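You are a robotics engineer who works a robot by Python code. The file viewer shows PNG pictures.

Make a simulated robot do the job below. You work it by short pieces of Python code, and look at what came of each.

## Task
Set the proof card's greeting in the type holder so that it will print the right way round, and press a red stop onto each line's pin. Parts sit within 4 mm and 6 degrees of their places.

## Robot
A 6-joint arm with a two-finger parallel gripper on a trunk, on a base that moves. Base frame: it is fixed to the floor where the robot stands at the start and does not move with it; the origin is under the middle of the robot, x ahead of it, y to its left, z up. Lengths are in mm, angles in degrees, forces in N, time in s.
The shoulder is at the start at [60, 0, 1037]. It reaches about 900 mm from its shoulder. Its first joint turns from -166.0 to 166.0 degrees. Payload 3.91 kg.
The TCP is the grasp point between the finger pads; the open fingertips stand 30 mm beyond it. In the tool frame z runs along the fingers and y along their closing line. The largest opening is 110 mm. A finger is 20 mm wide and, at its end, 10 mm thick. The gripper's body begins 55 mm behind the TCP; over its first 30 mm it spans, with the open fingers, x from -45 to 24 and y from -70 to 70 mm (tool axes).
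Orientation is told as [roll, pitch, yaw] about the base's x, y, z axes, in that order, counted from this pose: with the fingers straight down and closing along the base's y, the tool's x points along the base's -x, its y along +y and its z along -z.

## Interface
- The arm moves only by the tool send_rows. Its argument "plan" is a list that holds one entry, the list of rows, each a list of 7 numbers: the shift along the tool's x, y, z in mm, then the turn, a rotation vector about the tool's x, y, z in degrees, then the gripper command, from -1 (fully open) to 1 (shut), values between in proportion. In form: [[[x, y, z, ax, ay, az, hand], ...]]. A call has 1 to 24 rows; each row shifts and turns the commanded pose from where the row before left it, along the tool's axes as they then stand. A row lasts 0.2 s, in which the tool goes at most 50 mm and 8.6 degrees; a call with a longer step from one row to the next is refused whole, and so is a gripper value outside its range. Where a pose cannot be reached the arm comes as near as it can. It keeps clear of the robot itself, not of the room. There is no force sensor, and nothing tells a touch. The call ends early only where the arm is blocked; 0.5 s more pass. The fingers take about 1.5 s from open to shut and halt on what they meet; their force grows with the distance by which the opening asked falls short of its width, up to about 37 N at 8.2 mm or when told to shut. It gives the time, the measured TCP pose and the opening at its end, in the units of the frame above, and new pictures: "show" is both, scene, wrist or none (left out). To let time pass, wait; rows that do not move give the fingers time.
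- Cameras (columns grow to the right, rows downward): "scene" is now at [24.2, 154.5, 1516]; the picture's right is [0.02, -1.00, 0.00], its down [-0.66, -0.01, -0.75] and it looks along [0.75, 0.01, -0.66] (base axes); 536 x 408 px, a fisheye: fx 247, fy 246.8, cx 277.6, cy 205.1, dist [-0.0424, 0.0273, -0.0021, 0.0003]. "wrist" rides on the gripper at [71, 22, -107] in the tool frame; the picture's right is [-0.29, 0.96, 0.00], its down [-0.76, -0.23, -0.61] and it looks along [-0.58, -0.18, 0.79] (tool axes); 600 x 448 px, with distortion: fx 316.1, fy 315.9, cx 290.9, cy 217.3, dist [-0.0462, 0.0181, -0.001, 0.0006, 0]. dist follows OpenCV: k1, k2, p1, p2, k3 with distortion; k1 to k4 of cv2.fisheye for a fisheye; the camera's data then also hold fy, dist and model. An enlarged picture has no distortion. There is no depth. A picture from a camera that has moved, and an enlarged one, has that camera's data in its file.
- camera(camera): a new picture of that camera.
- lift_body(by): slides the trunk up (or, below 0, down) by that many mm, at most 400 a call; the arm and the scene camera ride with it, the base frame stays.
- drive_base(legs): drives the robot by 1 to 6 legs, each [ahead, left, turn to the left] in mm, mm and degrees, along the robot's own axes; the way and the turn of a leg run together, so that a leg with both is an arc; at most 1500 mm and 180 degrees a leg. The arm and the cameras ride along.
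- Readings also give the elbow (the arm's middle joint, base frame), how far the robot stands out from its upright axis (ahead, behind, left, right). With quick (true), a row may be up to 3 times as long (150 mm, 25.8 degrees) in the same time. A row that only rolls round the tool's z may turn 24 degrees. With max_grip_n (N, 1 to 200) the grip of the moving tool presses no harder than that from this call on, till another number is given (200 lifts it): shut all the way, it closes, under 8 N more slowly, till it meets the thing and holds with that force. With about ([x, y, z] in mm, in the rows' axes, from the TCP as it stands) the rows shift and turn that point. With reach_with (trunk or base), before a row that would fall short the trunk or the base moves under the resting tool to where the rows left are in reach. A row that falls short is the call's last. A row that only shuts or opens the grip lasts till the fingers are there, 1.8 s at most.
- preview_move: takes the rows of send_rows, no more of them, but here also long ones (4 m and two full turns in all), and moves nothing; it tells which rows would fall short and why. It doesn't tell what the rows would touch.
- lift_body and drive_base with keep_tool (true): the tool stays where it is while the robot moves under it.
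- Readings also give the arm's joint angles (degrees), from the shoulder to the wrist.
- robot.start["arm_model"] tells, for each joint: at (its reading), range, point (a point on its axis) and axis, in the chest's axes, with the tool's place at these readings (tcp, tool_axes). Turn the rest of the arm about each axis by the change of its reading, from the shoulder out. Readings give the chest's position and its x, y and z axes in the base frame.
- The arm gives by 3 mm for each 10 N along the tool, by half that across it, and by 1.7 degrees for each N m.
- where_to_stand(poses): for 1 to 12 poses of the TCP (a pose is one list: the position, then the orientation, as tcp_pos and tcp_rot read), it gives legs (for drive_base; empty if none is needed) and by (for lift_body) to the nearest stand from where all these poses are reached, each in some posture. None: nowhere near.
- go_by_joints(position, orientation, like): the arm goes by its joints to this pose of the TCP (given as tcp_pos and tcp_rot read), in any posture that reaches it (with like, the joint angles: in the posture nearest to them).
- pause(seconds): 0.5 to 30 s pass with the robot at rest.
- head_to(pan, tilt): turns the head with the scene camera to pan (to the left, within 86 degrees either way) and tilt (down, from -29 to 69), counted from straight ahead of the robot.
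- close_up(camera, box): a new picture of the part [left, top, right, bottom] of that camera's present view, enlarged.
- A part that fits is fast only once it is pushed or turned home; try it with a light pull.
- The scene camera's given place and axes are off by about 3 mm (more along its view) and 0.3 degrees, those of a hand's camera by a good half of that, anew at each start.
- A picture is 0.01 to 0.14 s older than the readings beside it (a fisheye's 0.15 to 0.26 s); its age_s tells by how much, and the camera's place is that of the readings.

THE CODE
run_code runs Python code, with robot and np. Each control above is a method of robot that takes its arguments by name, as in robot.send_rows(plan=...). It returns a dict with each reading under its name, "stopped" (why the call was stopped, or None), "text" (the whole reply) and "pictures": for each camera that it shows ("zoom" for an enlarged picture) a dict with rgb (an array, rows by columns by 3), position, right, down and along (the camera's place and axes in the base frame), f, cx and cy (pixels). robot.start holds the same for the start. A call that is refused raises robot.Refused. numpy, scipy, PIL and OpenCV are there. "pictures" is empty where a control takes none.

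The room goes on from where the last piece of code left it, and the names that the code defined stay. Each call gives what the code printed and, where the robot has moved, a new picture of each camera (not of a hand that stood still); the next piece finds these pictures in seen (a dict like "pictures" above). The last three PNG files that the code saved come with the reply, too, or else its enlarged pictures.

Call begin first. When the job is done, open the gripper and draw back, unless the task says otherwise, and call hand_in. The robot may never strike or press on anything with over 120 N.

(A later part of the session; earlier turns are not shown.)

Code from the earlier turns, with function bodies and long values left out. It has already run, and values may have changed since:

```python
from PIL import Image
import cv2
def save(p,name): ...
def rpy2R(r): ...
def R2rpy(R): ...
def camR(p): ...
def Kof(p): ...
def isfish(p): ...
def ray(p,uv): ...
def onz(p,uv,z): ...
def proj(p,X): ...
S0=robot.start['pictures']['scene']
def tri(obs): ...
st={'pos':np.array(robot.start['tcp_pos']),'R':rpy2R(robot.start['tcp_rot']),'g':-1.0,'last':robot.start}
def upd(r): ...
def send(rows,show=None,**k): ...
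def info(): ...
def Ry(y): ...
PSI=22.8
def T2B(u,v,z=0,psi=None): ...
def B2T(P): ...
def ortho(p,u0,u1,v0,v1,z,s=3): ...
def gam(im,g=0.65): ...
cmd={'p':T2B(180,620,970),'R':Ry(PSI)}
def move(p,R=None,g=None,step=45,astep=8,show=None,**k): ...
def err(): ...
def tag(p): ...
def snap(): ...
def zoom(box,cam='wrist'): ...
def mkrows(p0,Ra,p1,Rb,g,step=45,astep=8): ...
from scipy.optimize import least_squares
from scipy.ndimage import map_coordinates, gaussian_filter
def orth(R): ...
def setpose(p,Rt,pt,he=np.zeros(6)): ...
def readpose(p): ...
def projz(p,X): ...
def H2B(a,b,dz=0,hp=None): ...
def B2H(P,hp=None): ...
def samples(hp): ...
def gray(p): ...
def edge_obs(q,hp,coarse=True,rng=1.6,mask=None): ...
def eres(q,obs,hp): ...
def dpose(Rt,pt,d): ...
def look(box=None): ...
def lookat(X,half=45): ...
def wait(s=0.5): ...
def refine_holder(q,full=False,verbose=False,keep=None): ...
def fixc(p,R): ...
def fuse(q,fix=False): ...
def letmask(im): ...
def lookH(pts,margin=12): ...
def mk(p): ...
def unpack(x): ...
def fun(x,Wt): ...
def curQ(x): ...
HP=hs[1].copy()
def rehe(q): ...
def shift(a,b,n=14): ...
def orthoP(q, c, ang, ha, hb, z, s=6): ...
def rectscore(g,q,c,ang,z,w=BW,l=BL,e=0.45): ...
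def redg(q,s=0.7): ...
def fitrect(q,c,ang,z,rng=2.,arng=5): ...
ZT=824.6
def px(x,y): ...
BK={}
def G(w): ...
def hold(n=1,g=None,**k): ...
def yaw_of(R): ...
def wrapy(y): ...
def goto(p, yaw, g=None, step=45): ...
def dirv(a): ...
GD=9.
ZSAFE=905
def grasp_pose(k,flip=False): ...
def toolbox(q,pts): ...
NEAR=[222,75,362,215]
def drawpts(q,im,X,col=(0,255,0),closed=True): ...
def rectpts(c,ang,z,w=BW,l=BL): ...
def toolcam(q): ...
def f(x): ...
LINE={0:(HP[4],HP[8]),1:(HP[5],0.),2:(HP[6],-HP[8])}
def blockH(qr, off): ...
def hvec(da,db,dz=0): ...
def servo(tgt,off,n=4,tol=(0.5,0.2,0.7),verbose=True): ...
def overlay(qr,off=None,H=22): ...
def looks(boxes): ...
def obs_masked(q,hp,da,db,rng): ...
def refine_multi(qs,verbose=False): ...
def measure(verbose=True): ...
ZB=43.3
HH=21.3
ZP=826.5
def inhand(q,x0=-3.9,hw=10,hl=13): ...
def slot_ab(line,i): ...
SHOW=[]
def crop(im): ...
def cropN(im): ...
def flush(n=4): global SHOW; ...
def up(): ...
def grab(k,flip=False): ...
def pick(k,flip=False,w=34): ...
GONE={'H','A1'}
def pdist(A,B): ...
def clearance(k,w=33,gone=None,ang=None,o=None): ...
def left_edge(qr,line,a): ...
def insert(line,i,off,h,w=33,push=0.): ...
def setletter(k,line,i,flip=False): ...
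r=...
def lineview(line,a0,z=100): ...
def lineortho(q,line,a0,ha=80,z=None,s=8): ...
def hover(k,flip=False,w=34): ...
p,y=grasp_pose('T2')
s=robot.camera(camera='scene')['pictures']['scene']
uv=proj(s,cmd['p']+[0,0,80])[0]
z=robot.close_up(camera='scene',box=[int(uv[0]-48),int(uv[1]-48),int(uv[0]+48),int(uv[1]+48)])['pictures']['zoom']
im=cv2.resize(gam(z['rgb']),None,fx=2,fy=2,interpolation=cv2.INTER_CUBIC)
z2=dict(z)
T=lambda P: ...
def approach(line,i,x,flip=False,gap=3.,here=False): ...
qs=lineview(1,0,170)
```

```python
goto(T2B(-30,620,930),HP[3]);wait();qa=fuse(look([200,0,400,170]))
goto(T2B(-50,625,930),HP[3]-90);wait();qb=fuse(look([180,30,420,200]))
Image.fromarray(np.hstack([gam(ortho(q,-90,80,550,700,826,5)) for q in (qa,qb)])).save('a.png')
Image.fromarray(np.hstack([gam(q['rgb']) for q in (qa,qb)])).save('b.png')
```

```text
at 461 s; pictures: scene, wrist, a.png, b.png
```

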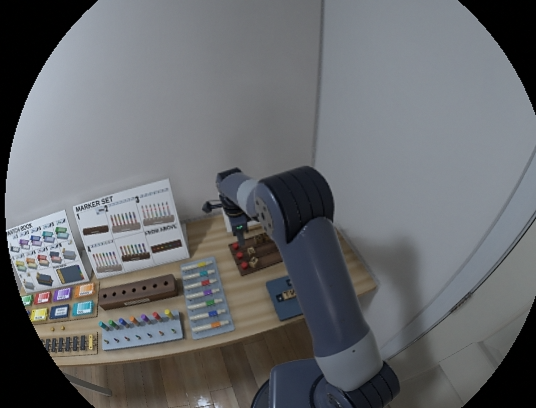

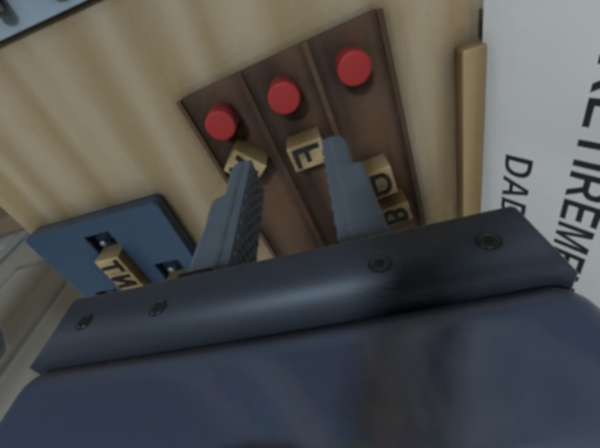

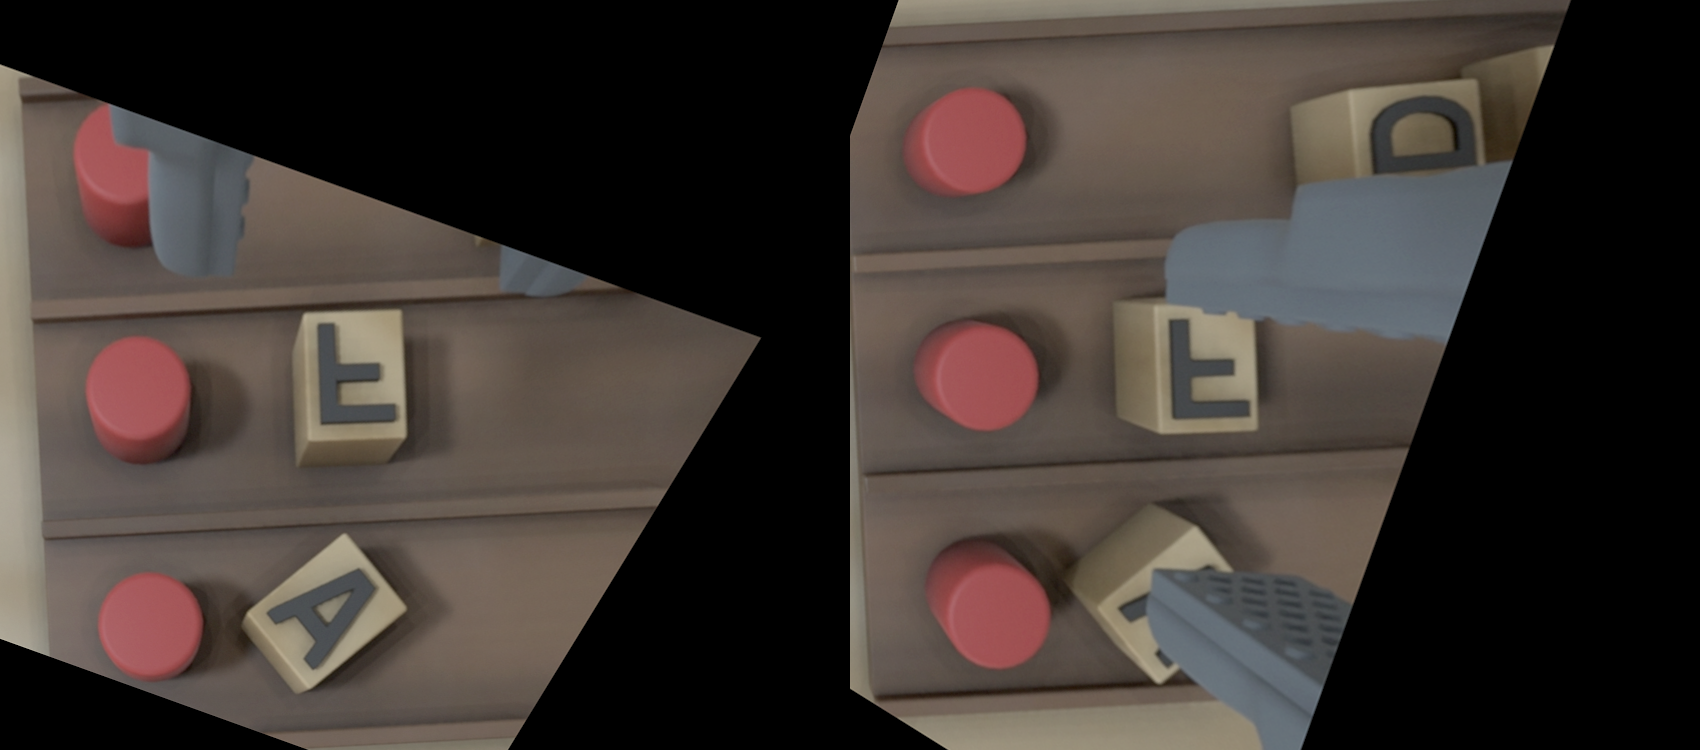

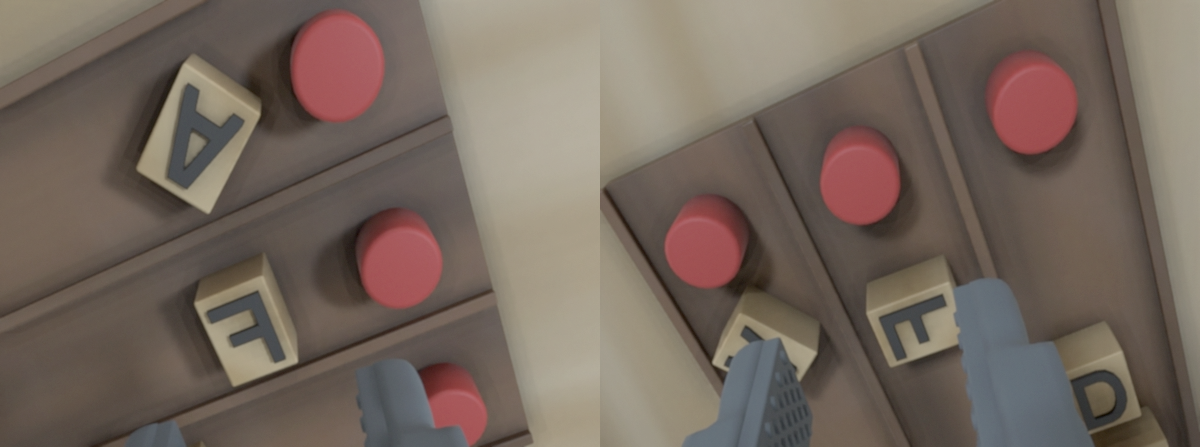

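```python
STOPS={'S1':T2B(-65.3,670.5)[:2],'S2':T2B(-62.4,623.5)[:2],'S3':T2B(-59.8,576)[:2]}
print(clearance('D1',27,ang=BK['D1']['ang']+90,o=0),clearance('A2',27,ang=BK['A2']['ang']+90,o=0),clearance('A2',27,ang=BK['A2']['ang']+90,o=2))
def restand(k,dest,o=0):
    b=BK[k];gp=lambda:np.array([*b['c'],ZT-GD+30])+o*dirv(b['ang']+180)
    up();p=gp();goto([p[0],p[1],ZSAFE],b['ang'],G(27));move(p+[0,0,GD+10],step=25);wait()
    q=fuse(look(NEAR));c,ang,s=fitrect(q,b['c'],b['ang'],ZT,2.4)
    im=gam(q['rgb']).copy();drawpts(q,im,rectpts(c,ang,ZT));SHOW.append(cropN(im))
    d=np.r_[c-b['c'],0];print(k,'hover d',B2T(d).round(2),round(ang-b['ang'],1),'score',round(s,2),'w',st['w'])
    assert np.linalg.norm(d)<3 and s>1.3
    b.update(c=c,ang=ang);p=gp();move(p,Ry(ang),step=10);assert st['pos'][2]-p[2]<3.6
    hold(1,1.0,max_grip_n=15);hold(1);print('grip',st['w']);SHOW.append(cropN(gam(look(NEAR)['rgb'])));assert 17.5<st['w']<21
    up();b.update(c=np.array(dest[:2]),ang=PSI+3);p=gp();goto([p[0],p[1],ZSAFE],b['ang']);move(p+[0,0,8],step=25);move(p+[0,0,0],step=4);wait()
    SHOW.append(cropN(gam(look(NEAR)['rgb'])));hold(1,G(33));hold(1);move(p+[0,0,25],step=13);wait()
    q=fuse(look(NEAR));c,ang,s=fitrect(q,b['c'],b['ang'],ZT,2.4);b.update(c=c,ang=ang);print('now',B2T([*c,0]).round(1),ang-PSI,s)
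    im=gam(q['rgb']).copy();drawpts(q,im,rectpts(c,ang,ZT));SHOW.append(cropN(im));up()
try: restand('D1',T2B(110,585))
finally: flush()
```

```text
[(15.5, 'B'), (15.7, 'B')] [(8.2, 'S3'), (28.1, 'S3')] [(6.2, 'S3'), (27.1, 'S3')]
D1 hover d [-1.39  0.11  0.  ] -0.1 score 2.29 w 26.8
grip 19.3
now [110.8 583.4   0. ] 2.3763708540400295 1.8329799561277615
at 474 s; pictures: scene, wrist, a.png
```

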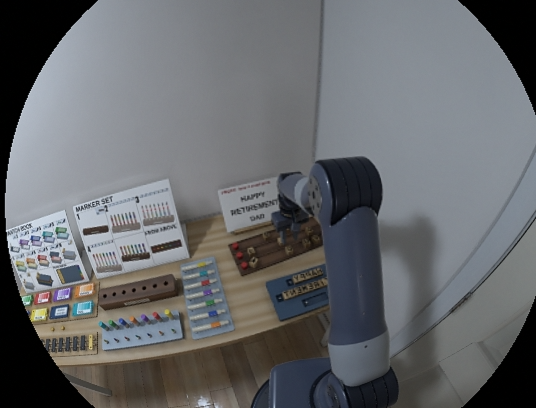

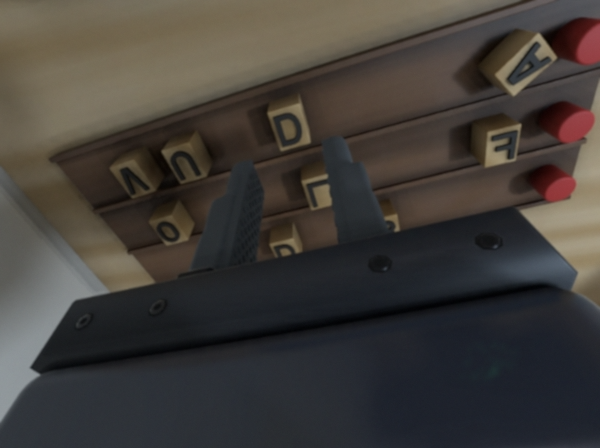

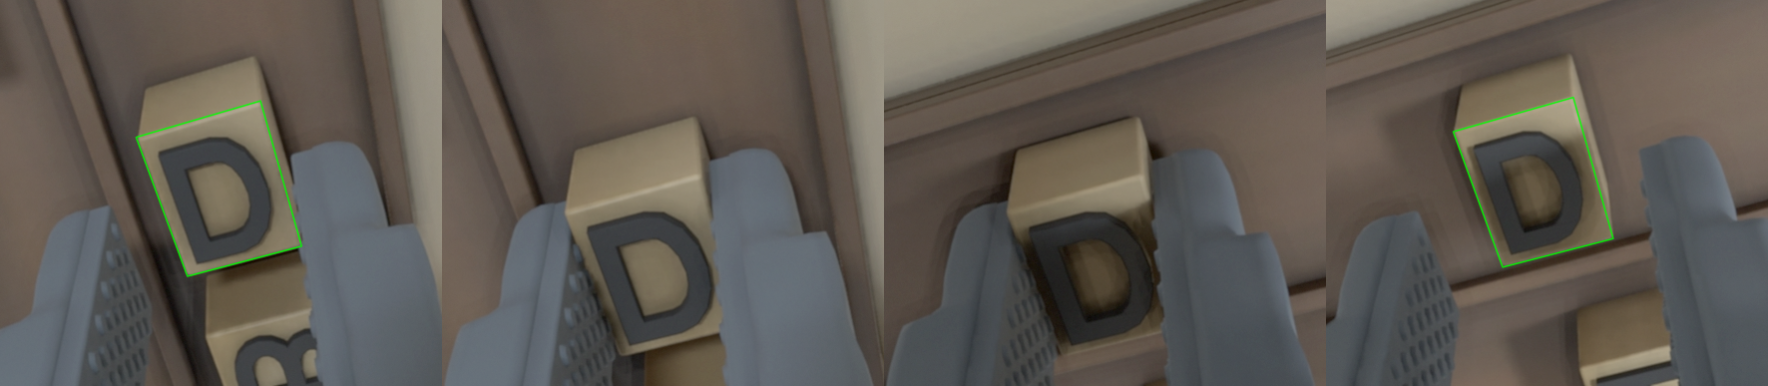

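```python
try:
    print(clearance('D1'));setletter('D1',2,0);restand('A2',T2B(40,582))
finally: flush()
```

```text
[(10.2, 'L'), (53.2, 'L')]
D1 hover d [-0.68 -0.93  0.  ] 0.5 score 2.37 w 33.5 read-cmd [ 0.4 -0.6  0.2]
grip 25.1
inhand [(np.float64(-3.85), np.float64(0.63)), (np.float64(-4.0), np.float64(0.61))]
holder fit 92 21 0.05 [-0.03 -1.17 -0.26 -0.02  0.03 -0.02]
inhand [(np.float64(-3.75), np.float64(0.58)), (np.float64(-4.0), np.float64(0.44))]
  at [ 28.27 -45.03   5.3 ] yaw 0.02 90
  at [ 27.8  -43.8    2.71] yaw -0.02 94
  in [ 27.8  -43.5   -6.62] -3.75
  slid [ 30.83 -43.52  -8.05]
  seat [ 31.52 -43.47 -10.5 ] target 31.46
  placed (30.86, 0.4) t 494.9
A2 hover d [0.55 0.78 0.  ] 0.2 score 2.23 w 26.6
grip 19.1
now [ 41.2 581.6   0. ] 2.881982993753585 1.9284389091021217
at 509 s; pictures: scene, wrist, a.png
```

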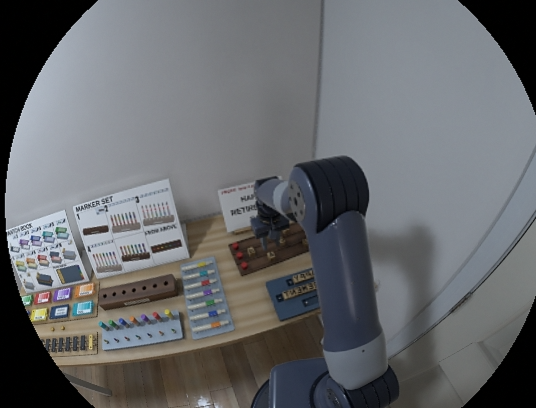

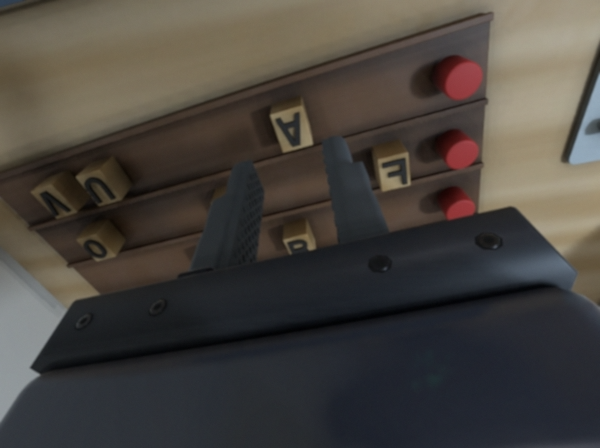

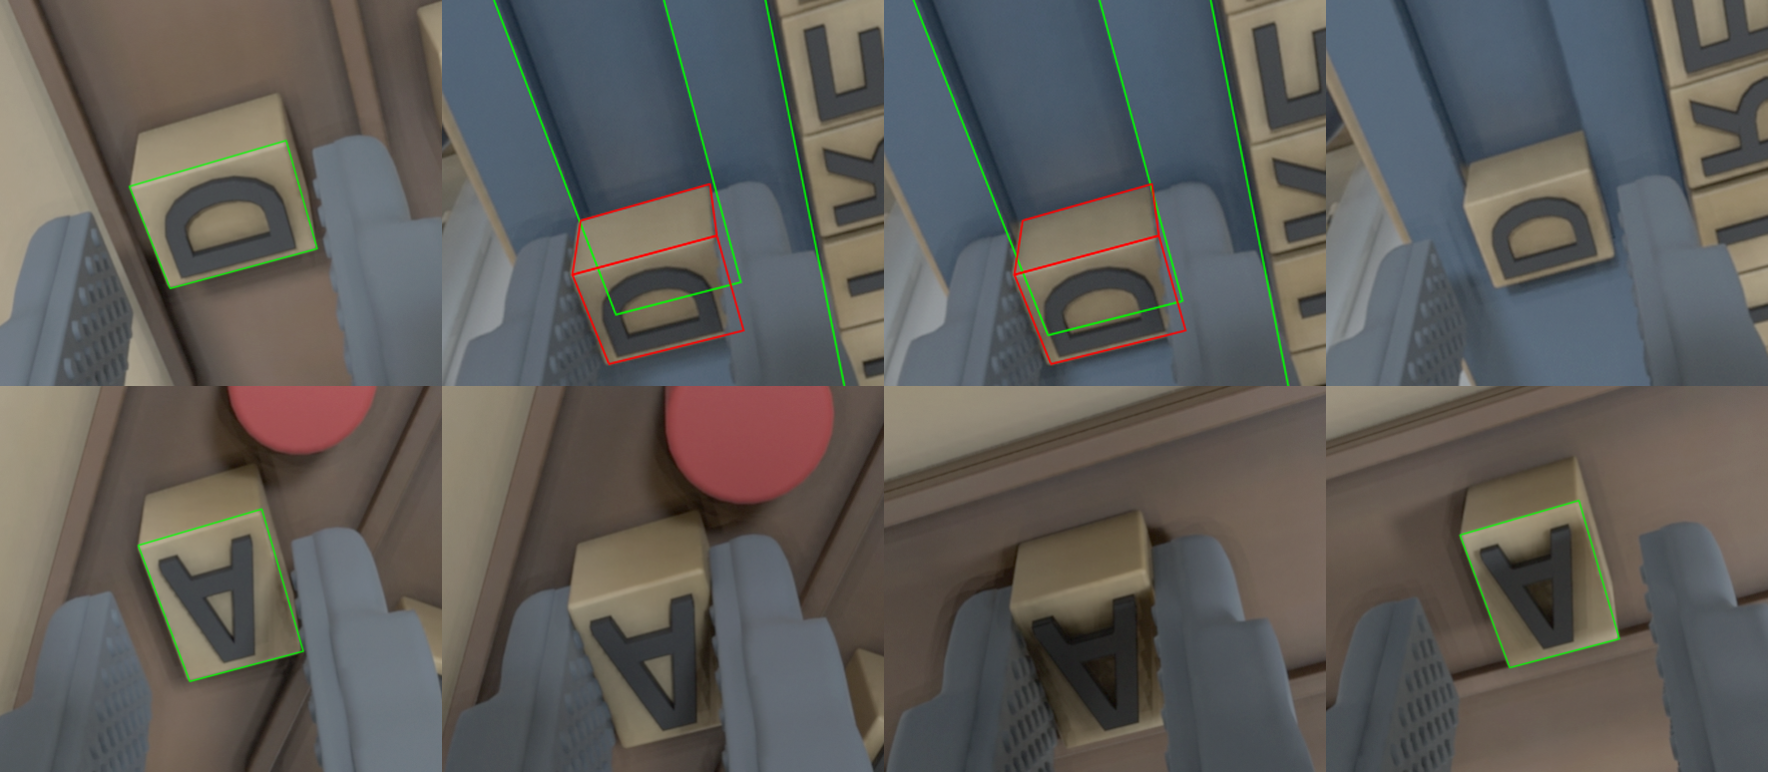

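```python
try:
    setletter('A2',2,1);setletter('D2',2,2)
finally: flush()
def survey(name='b.png'):
    out=[];qq=[]
    for a0 in(-55,55):
        up();goto(H2B(a0+22,15,175),HP[3]);wait();qs=refine_multi(looks([[215,0,405,170],[10,0,250,200],[350,0,590,200]]),True);qq.append(qs[0])
        out.append(gam(orthoP(qs[0],H2B(a0,0),HP[3],68,66,ZP,6)))
    Image.fromarray(np.hstack(out)).save(name);return qq
SV=survey()
```

```text
A2 hover d [-0.04 -0.96  0.  ] -0.0 score 2.44 w 33.3 read-cmd [ 0.9 -0.1 -0.3]
grip 25.1
inhand [(np.float64(-3.25), np.float64(0.62)), (np.float64(-3.45), np.float64(0.78))]
holder fit 92 23 0.03 [ 0.19 -0.11 -0.17 -0.01  0.02  0.01]
inhand [(np.float64(-3.1), np.float64(0.6)), (np.float64(-3.6), np.float64(0.75))]
  at [  7.84 -43.87   5.27] yaw 0.04 89
  at [  7.56 -43.25   2.91] yaw 0.06 89
  at [  8.1  -44.37   2.23] yaw 0.04 79
  at [  8.79 -44.06   2.86] yaw 0.01 85
  in [  9.13 -44.04  -6.69] -3.1
  slid [ 10.47 -44.01  -8.77]
  seat [ 12.1  -44.01 -10.23] target 11.36
  placed (10.96, 0.38) t 531.3
D2 hover d [0.84 0.89 0.  ] 0.6 score 2.1 w 33.1 read-cmd [-0.3 -0.3 -0.4]
grip 25.0
inhand [(np.float64(-2.95), np.float64(0.59)), (np.float64(-3.3), np.float64(0.55))]
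holder fit 83 20 0.03 [-0.3   0.16 -0.64 -0.01  0.03 -0.02]
inhand [(np.float64(-2.75), np.float64(0.62)), (np.float64(-3.3), np.float64(0.66))]
  at [-11.67 -44.07   5.53] yaw 0.04 78
  at [-11.24 -43.67   2.43] yaw 0.02 79
  in [-11.6  -44.02  -5.73] -2.75
  slid [ -8.11 -43.54  -9.63]
  seat [ -8.41 -43.48 -11.06] target -8.74
  placed (-9.99, 0.51) t 552.6
   fit 135 44 0.04 [ 0.1  -0.6  -0.9  -0.01  0.01 -0.19]
   fit 95 14 0.04 [ 0.32 -0.89 -1.87 -0.1  -0.02 -0.04]
at 558 s; pictures: scene, wrist, a.png, b.png
```

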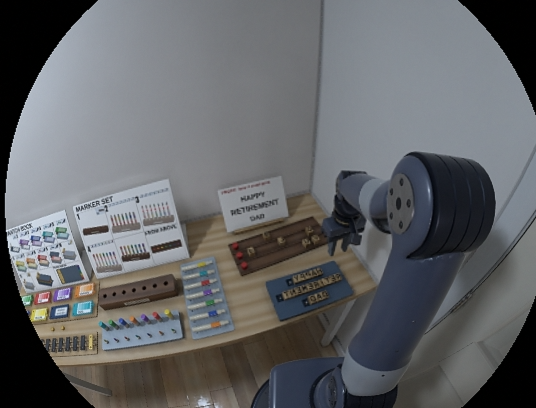

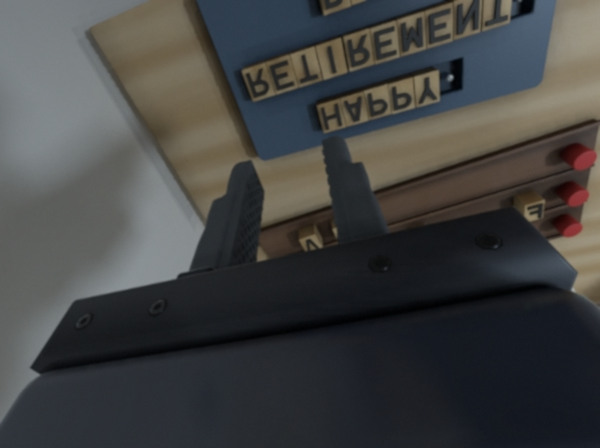

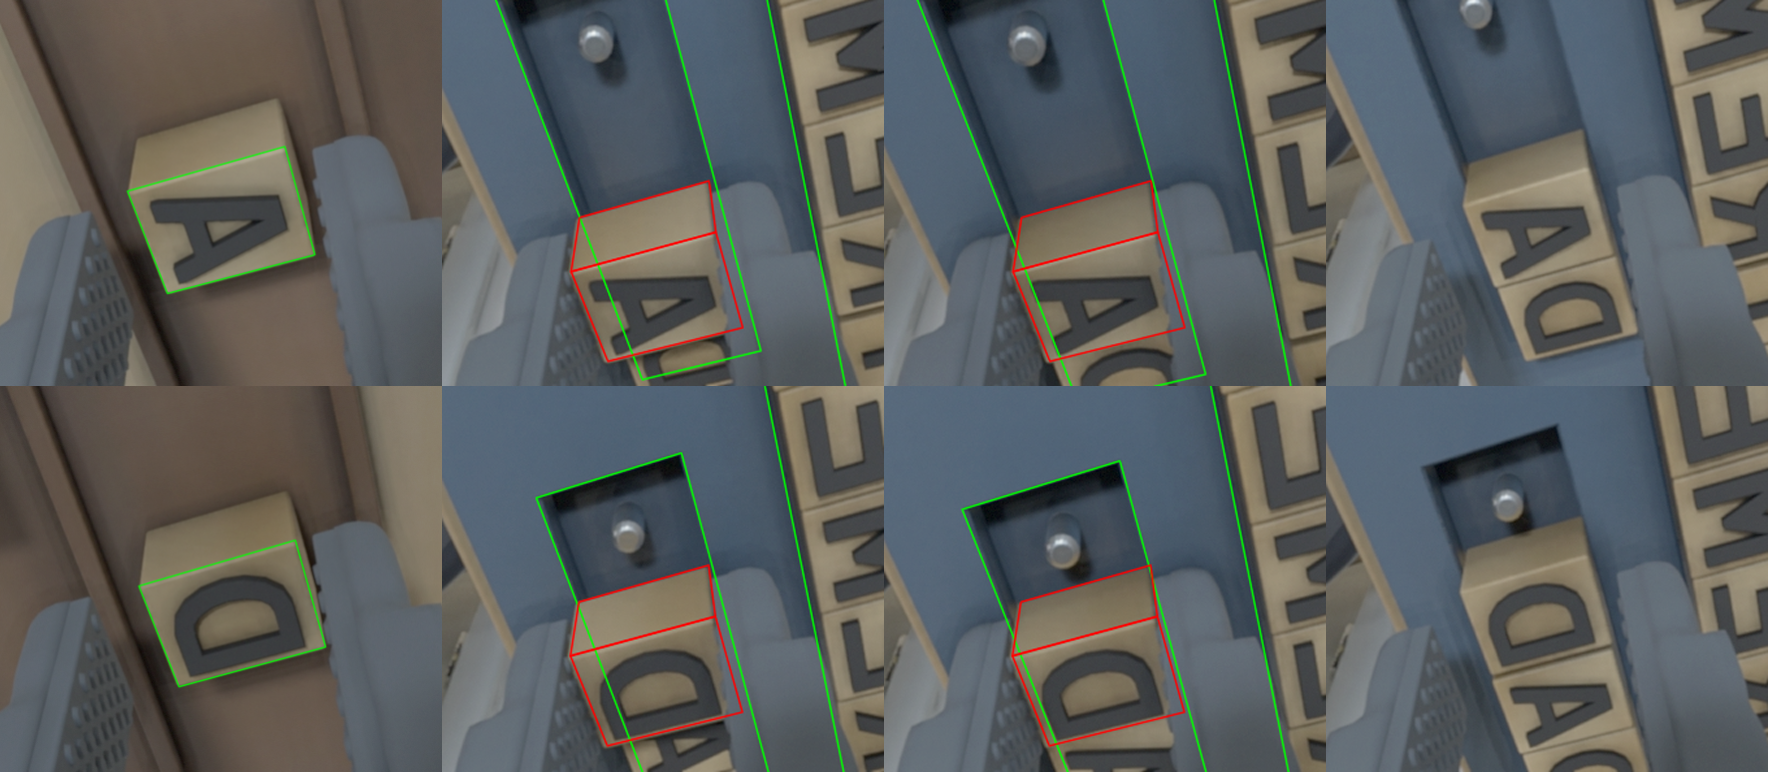

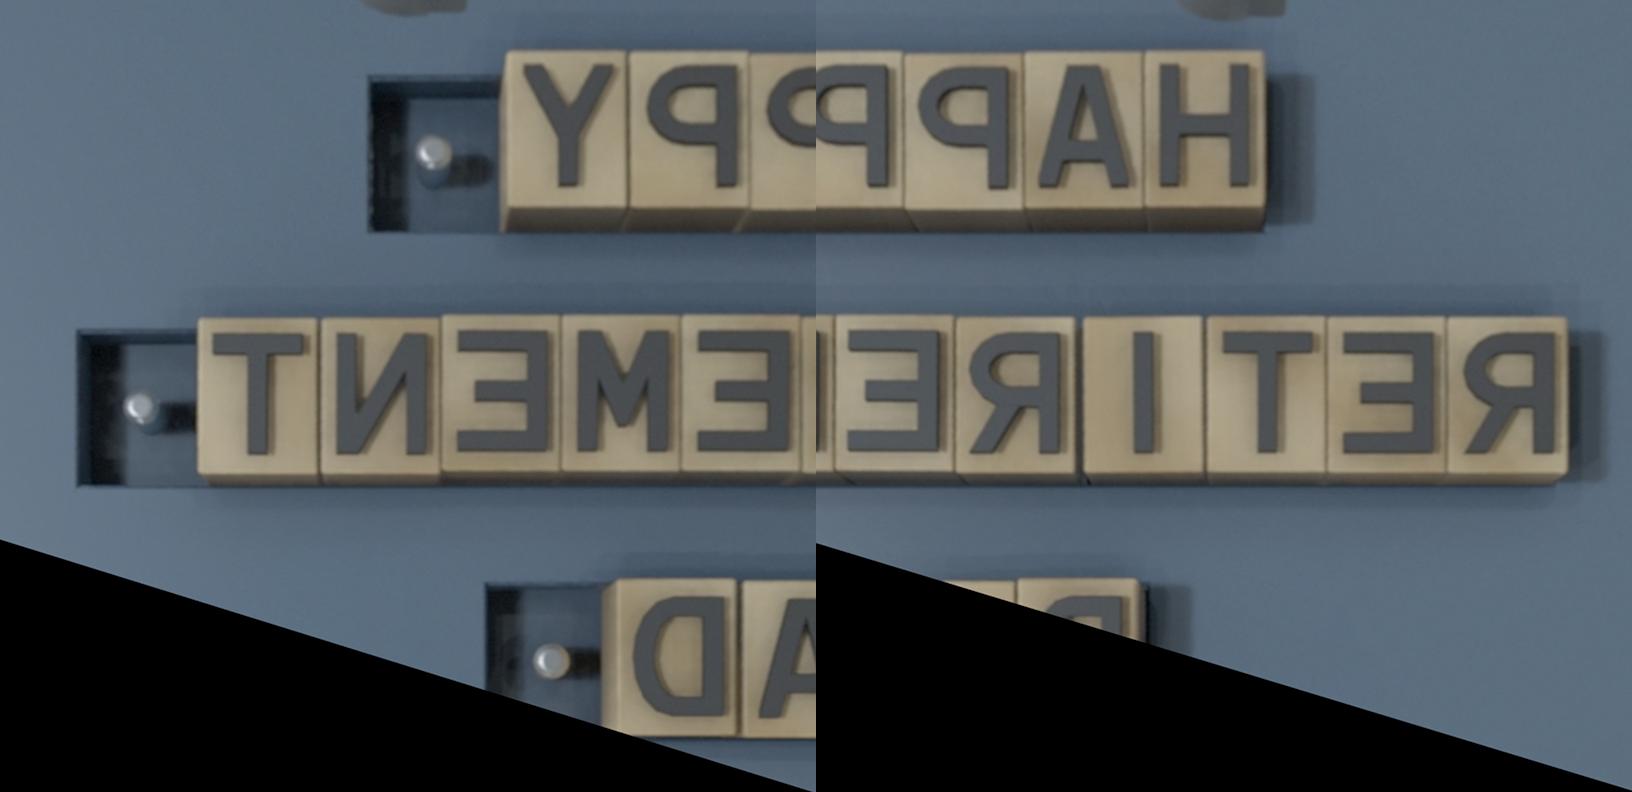

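```python
def toolH(qr): return B2H(qr['pt'])
def snug(line,a,d):
    b=LINE[line][1];up();goto([*H2B(a-3,b)[:2],ZSAFE],HP[3]-90,G(33));move(H2B(a-3,b,10.3+30+6),step=25);wait()
    qr=measure(True);h=toolH(qr);print(h.round(2),left_edge(qr,line,a))
    move(cmd['p']+hvec(a-3-h[0],b-h[1],10.3-8+30-h[2]),step=7);wait();qr=measure(False);print(toolH(qr).round(2))
    hold(1,1.0,max_grip_n=15);hold(1);print('grip',st['w']);qr=measure(False);h0=toolH(qr);print(h0.round(2));SHOW.append(crop(overlay(qr)))
    move(cmd['p']+hvec(d,0,0),step=1);wait();qr=measure(False);print('moved',(toolH(qr)-h0).round(2));SHOW.append(crop(overlay(qr)))
    hold(1,G(33));hold(1);move(cmd['p']+[0,0,25],step=13);wait();qr=measure(True);print('left edge',left_edge(qr,line,a));SHOW.append(crop(overlay(qr)));up()
try:
    snug(2,-10.2,2.2);snug(1,-80,2.2)
finally: flush(3)
```

```text
fit 59 20 0.03 [-0.28  0.6  -1.46 -0.01  0.03 -0.01]
[-14.2  -44.45  43.57] (-10.0, 0.53)
[-12.47 -42.86  32.76]
grip 25.1
[-12.13 -43.26  32.63]
moved [ 1.83 -0.02  0.97]
   fit 78 21 0.02 [ 0.52 -0.27 -0.41  0.    0.02 -0.05]
left edge (-8.15, 0.43)
   fit 45 35 0.02 [ 1.92  0.24 -0.13 -0.   -0.03 -0.05]
[-82.71   2.63  45.54] (-79.4, 0.48)
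[-83.1   -1.35  32.07]
grip 25.2
[-83.11  -0.47  32.29]
moved [ 0.71  0.05 -0.02]
   fit 53 39 0.02 [ 0.43 -0.97 -0.2  -0.01  0.   -0.01]
left edge (-78.85, 0.44)
at 579 s; pictures: scene, wrist, a.png
```

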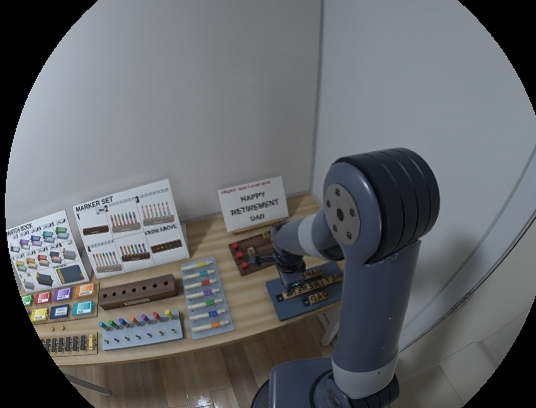

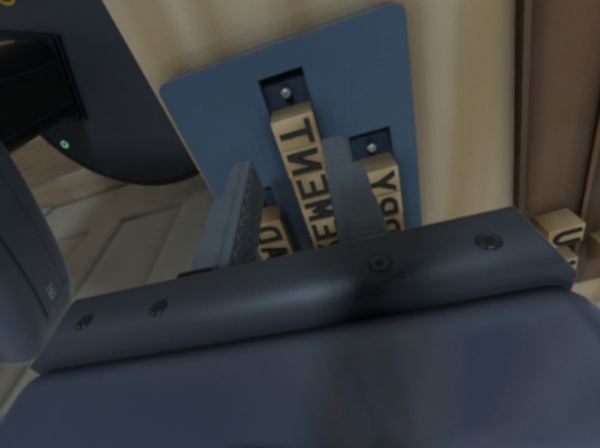

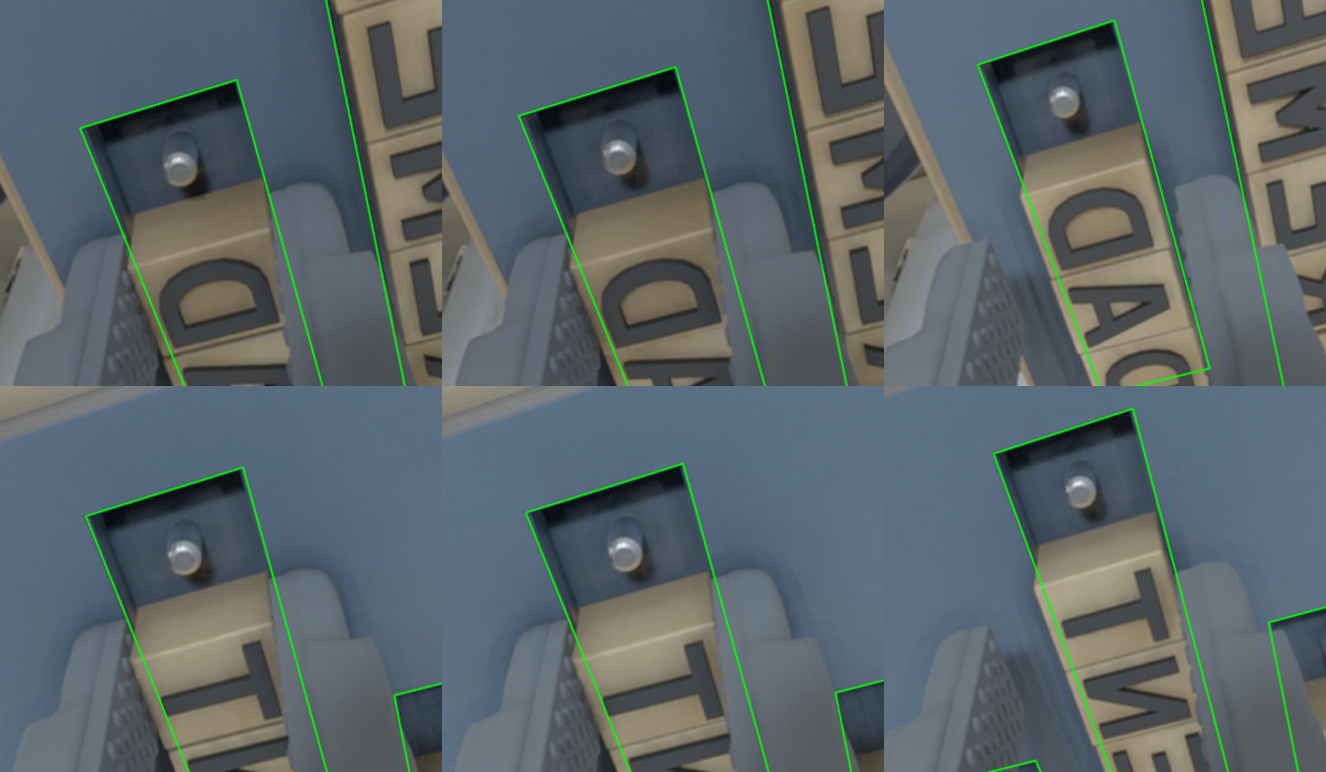

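```python
snug(1,-79.2,2.4);SHOW=[]
def redness(im):
    f=im.astype(float)+4;return np.log(f[...,0]/f[...,1])
def cylpts(c,r,z,n=72): t=np.linspace(0,2*np.pi,n,endpoint=False);return np.c_[c[0]+r*np.cos(t),c[1]+r*np.sin(t),np.full(n,z)]
def red_contour(q,seed):
    R=gaussian_filter(redness(q['rgb']),.8);m=(R>0.62).astype(np.uint8);n,lab=cv2.connectedComponents(m)
    l=lab[int(seed[1]),int(seed[0])];assert l>0,'no red there'
    m=(lab==l).astype(np.uint8);cs,_=cv2.findContours(m,cv2.RETR_EXTERNAL,cv2.CHAIN_APPROX_NONE);return cs[0][:,0].astype(float),m
def hullres(q,pts,c,r,z0,z1):
    uv=projz(q,np.vstack([cylpts(c,r,z0),cylpts(c,r,z1)])).astype(np.float32);h=cv2.convexHull(uv*16)
    return np.array([cv2.pointPolygonTest(h,(float(p[0]*16),float(p[1]*16)),True)/16 for p in pts])-.5
def fitcyl(q,c,r,zb,zt,free=(0,1,2,3),pts=None):
    if pts is None: pts,_=red_contour(q,projz(q,[[c[0],c[1],zt]])[0])
    pts=pts[::3];x0=np.array([c[0],c[1],r,zt],float);fr=list(free)
    def f(y):
        x=x0.copy();x[fr]=x0[fr]+y-100;return hullres(q,pts,x[:2],x[2],zb,x[3])
    s=least_squares(f,np.full(len(fr),100.),diff_step=3e-4,loss='soft_l1',f_scale=1.)
    s=least_squares(f,s.x,diff_step=3e-4,loss='cauchy',f_scale=.5);x=x0.copy();x[fr]+=s.x-100
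    return x,float(np.median(abs(s.fun)))
ZF=802.3;SR=10.5;SZT=821.5
def drawcyl(q,im,c,r,z0,z1,col=(0,255,0)):
    drawpts(q,im,cylpts(c,r,z0),col);drawpts(q,im,cylpts(c,r,z1),col)
res=[]
for yaw in (HP[3]+90,HP[3],HP[3]-90):
    up();c=STOPS['S3'];p=np.r_[c,0]+2*dirv(yaw+180);goto([p[0],p[1],ZSAFE],yaw,G(33));move([p[0],p[1],866],step=25);wait()
    q=fuse(look(NEAR));x,e=fitcyl(q,c,SR,ZF,SZT);print(B2T([x[0],x[1],0]).round(2),x[2:].round(2),round(e,2));res.append((q,x))
    im=gam(q['rgb']).copy();drawcyl(q,im,x[:2],x[2],ZF,x[3]);SHOW.append(cropN(im))
flush(3)
```

```text
fit 51 38 0.03 [ 0.22 -0.27 -0.3  -0.01 -0.01 -0.07]
[-81.62  -0.04  45.04] (-78.8, 0.46)
[-82.32  -0.04  32.28]
grip 25.3
[-82.5    0.07  32.41]
moved [ 1.6   0.16 -0.39]
   fit 52 38 0.03 [ 0.58 -0.18 -1.16  0.    0.01 -0.02]
left edge (-77.0, 0.43)
[-63.05 576.33   0.  ] [ 10.65 819.66] 0.5
[-60.52 577.62   0.  ] [ 10.64 821.38] 0.38
[-57.13 574.7    0.  ] [ 10.85 820.97] 0.42
at 605 s; pictures: scene, wrist, a.png
```

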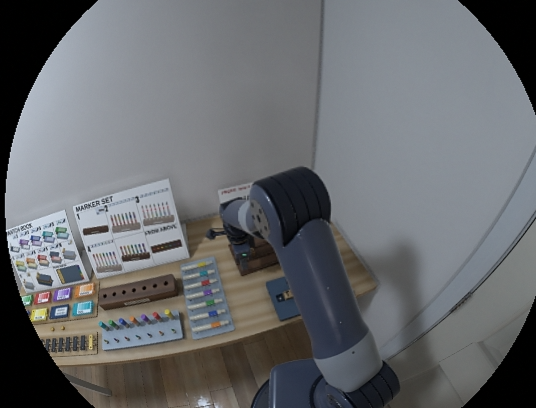

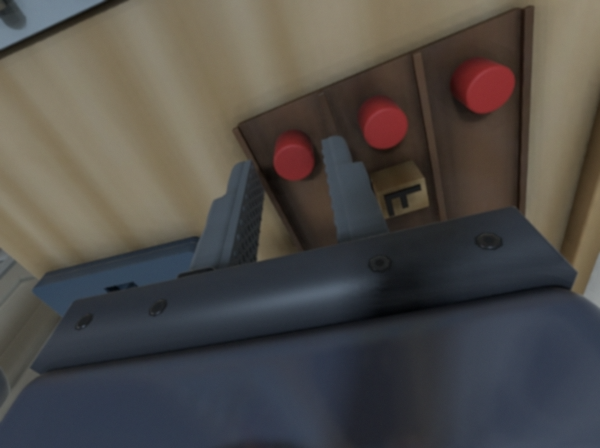

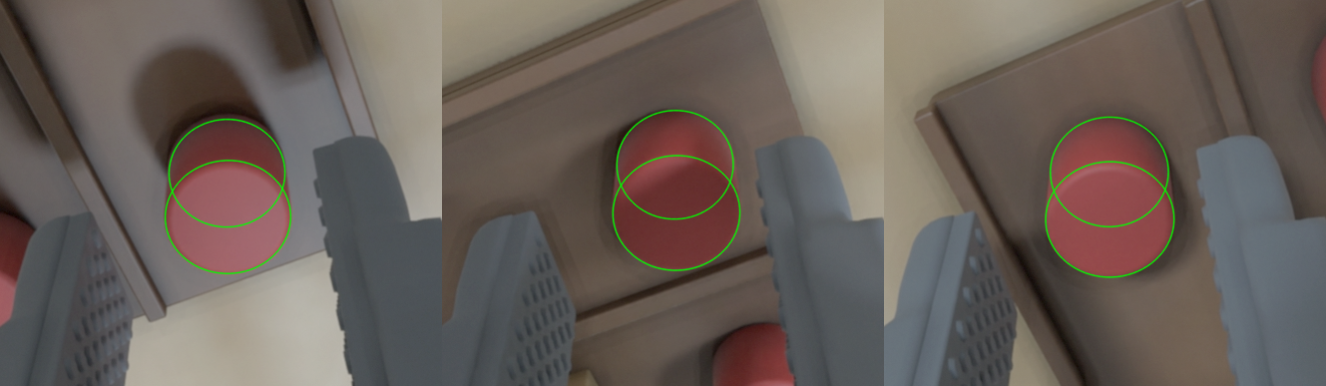

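```python
Image.fromarray(np.hstack([gam(r[0]['rgb']) for r in res])).save('a.png')
for q,x in res: print(B2T(q['pt']).round(1),B2T(q['cp']).round(1),B2T(q['position']).round(1))
PT=[red_contour(q,projz(q,[[x[0],x[1],x[3]]])[0])[0][::4] for q,x in res]
def f(y):
    x=y-100+np.r_[STOPS['S3'],10.5,805,824];return np.concatenate([hullres(q,p,x[:2],x[2],x[3],x[4]) for (q,_),p in zip(res,PT)])
s=least_squares(f,np.full(5,100.),diff_step=3e-4,loss='soft_l1');x=s.x-100+np.r_[STOPS['S3'],10.5,805,824];print(B2T([*x[:2],0]),x[2:],np.median(abs(s.fun)))
```

```text
[-58.2 576.4 865.5] [-57.8 575.9 866. ] [ 12.1 551.7 972.3]
[-59.1 573.9 865.6] [-59.9 574.  866. ] [-84.2 503.6 972.3]
[-61.8 575.2 865.7] [-61.8 576.1 866. ] [-132.2  600.4  972.3]
[-60.32787724 575.3236403    0.        ] [ 10.12785459 807.91746644 826.33144484] 2.615430092071737
at 605 s; pictures: a.png
```

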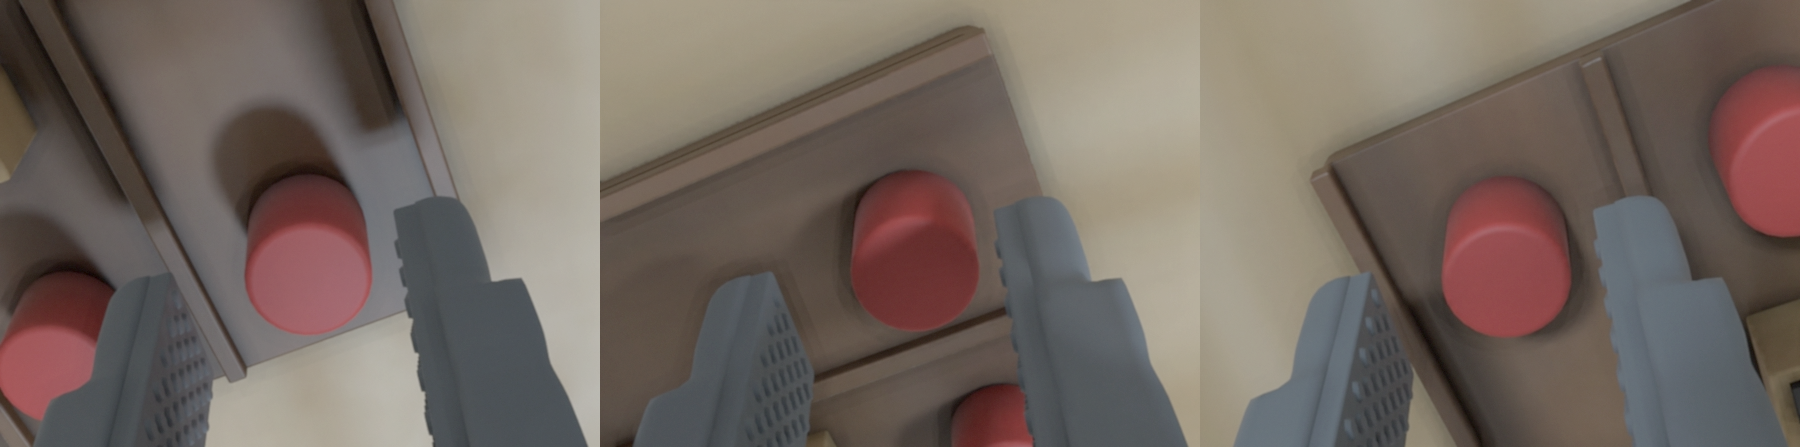

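```python
q0,q1_,q2_=[r[0] for r in res]
X,e=tri([(q0,(238,377)),(q2_,(393,62))]);print(B2T(X).round(1),e)
X,e=tri([(q1_,(386,42)),(q2_,(121,177))]);print(B2T(X).round(1),e)
X,e=tri([(q0,(308,281)),(q1_,(315,277)),(q2_,(306,283))]);print('top',B2T(X).round(1),e)
# a low side view of the stops from the scene camera and the wrist camera
up();goto(T2B(60,600,ZSAFE),HP[3]);wait()
s=robot.camera(camera='scene')['pictures']['scene'];uv=proj(s,np.r_[STOPS['S2'],815])[0]
z=robot.close_up(camera='scene',box=[int(uv[0]-22),int(uv[1]-22),int(uv[0]+22),int(uv[1]+22)])['pictures']['zoom']
goto(T2B(90,590,880),HP[3]-20);wait();qz=fuse(lookat(np.r_[STOPS['S3'],815],50))
Image.fromarray(np.hstack([cv2.resize(gam(z['rgb']),(894,894)),cv2.resize(gam(qz['rgb']),(1200,894),interpolation=cv2.INTER_CUBIC)])).save('a.png')
```

```text
[-83.3 598.1 809.3] [np.float64(0.4), np.float64(0.4)]
[-81.6 549.5 809.8] [np.float64(0.9), np.float64(0.9)]
top [-60.4 575.5 826.4] [np.float64(0.3), np.float64(0.9), np.float64(0.7)]
Traceback (most recent call last):
  File "code50", line 10, in <module>
    goto(T2B(90,590,880),HP[3]-20);wait();qz=fuse(lookat(np.r_[STOPS['S3'],815],50))
                                                  ~~~~~~^^^^^^^^^^^^^^^^^^^^^^^^^^^
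  File "code11", line 10, in lookat
    s=look();uv=proj(s,X)[0];return look([max(0,uv[0]-half*1.34),max(0,uv[1]-half),min(600,uv[0]+half*1.34),min(448,uv[1]+half)])
                                    ~~~~^^^^^^^^^^^^^^^^^^^^^^^^^^^^^^^^^^^^^^^^^^^^^^^^^^^^^^^^^^^^^^^^^^^^^^^^^^^^^^^^^^^^^^^^^
  File "code11", line 6, in look
    p=zoom(box);p['rel']=orth(camR(s).T@camR(p))
  File "code5", line 18, in zoom
    def zoom(box,cam='wrist'): return tag(robot.close_up(camera=cam,box=[int(b) for b in box])['pictures']['zoom'])
                                          ~~~~~~~~~~~~~~^^^^^^^^^^^^^^^^^^^^^^^^^^^^^^^^^^^^^^
Refused: -80 is not a number from 0 to 448
at 610 s; pictures: scene, wrist, 1617_zoom.png
```

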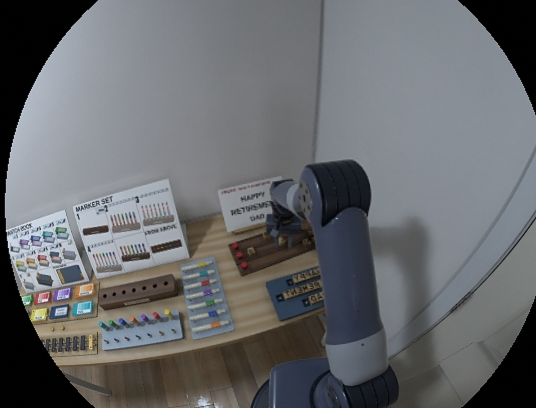

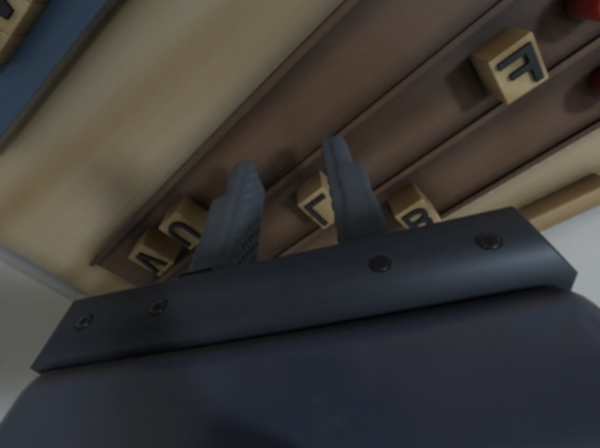

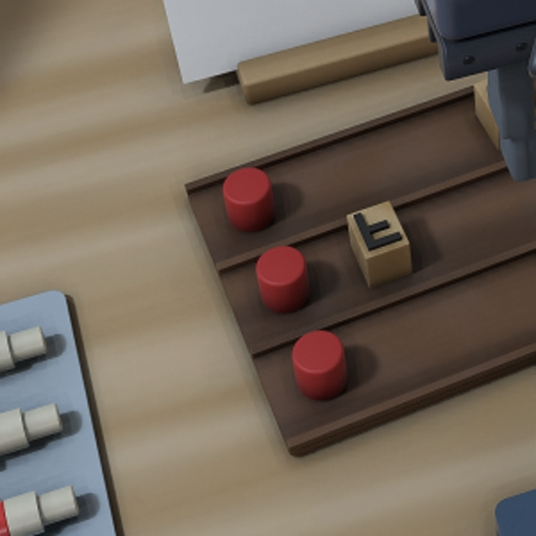

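```python
STOPS['S3']=T2B(-60.3,575.4)[:2]
def pickstop(k):
    yaw=HP[3]-90;c=STOPS[k];up();p=np.r_[c,0]+2*dirv(yaw+180);goto([p[0],p[1],ZSAFE],yaw,G(30));move([p[0],p[1],865],step=25);wait()
    q=fuse(look(NEAR));x,e=fitcyl(q,c,10.4,806,824.5,free=(0,1));print(B2T(np.r_[x[:2]-c,0]).round(2),round(e,2))
    im=gam(q['rgb']).copy();drawcyl(q,im,x[:2],x[2],806,x[3]);SHOW.append(cropN(im));assert np.linalg.norm(x[:2]-c)<3
    p=np.r_[x[:2],0]+2*dirv(yaw+180);move([p[0],p[1],847],step=9);err();hold(1,1.0,max_grip_n=25);hold(1);print('grip',st['w'])
    SHOW.append(cropN(gam(look(NEAR)['rgb'])));up()
try: pickstop('S3')
finally: flush(2)
def sideview():
    P=T2B(-70,470,1080);d=np.array(S0['position'])-P;az=np.degrees(np.arctan2(d[1],d[0]))
    goto([*cmd['p'][:2],960],yaw_of(cmd['R']));goto(P,az+90);wait()
    s=robot.camera(camera='scene')['pictures']['scene'];uv=proj(s,cmd['p']-[0,0,25])[0]
    z=robot.close_up(camera='scene',box=[int(uv[0]-20),int(uv[1]-20),int(uv[0]+20),int(uv[1]+20)])['pictures']['zoom'];return tag(z)
sv=sideview();qw=look([250,115,340,215]);print(sv['f'])
Image.fromarray(np.hstack([cv2.resize(gam(sv['rgb']),(894,894),interpolation=cv2.INTER_CUBIC),cv2.resize(gam(qw['rgb']),(1200,894),interpolation=cv2.INTER_CUBIC)])).save('b.png')
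```

```text
[ 0.43 -0.35  0.  ] 0.8
t 615.4 cmd [-61.9 575.1 847. ] e [-0.1  0.7 -2.4] er [-0.3  -0.08 -0.31] w 30.1
grip 20.2
1999.5
at 620 s; pictures: scene, wrist, a.png
```

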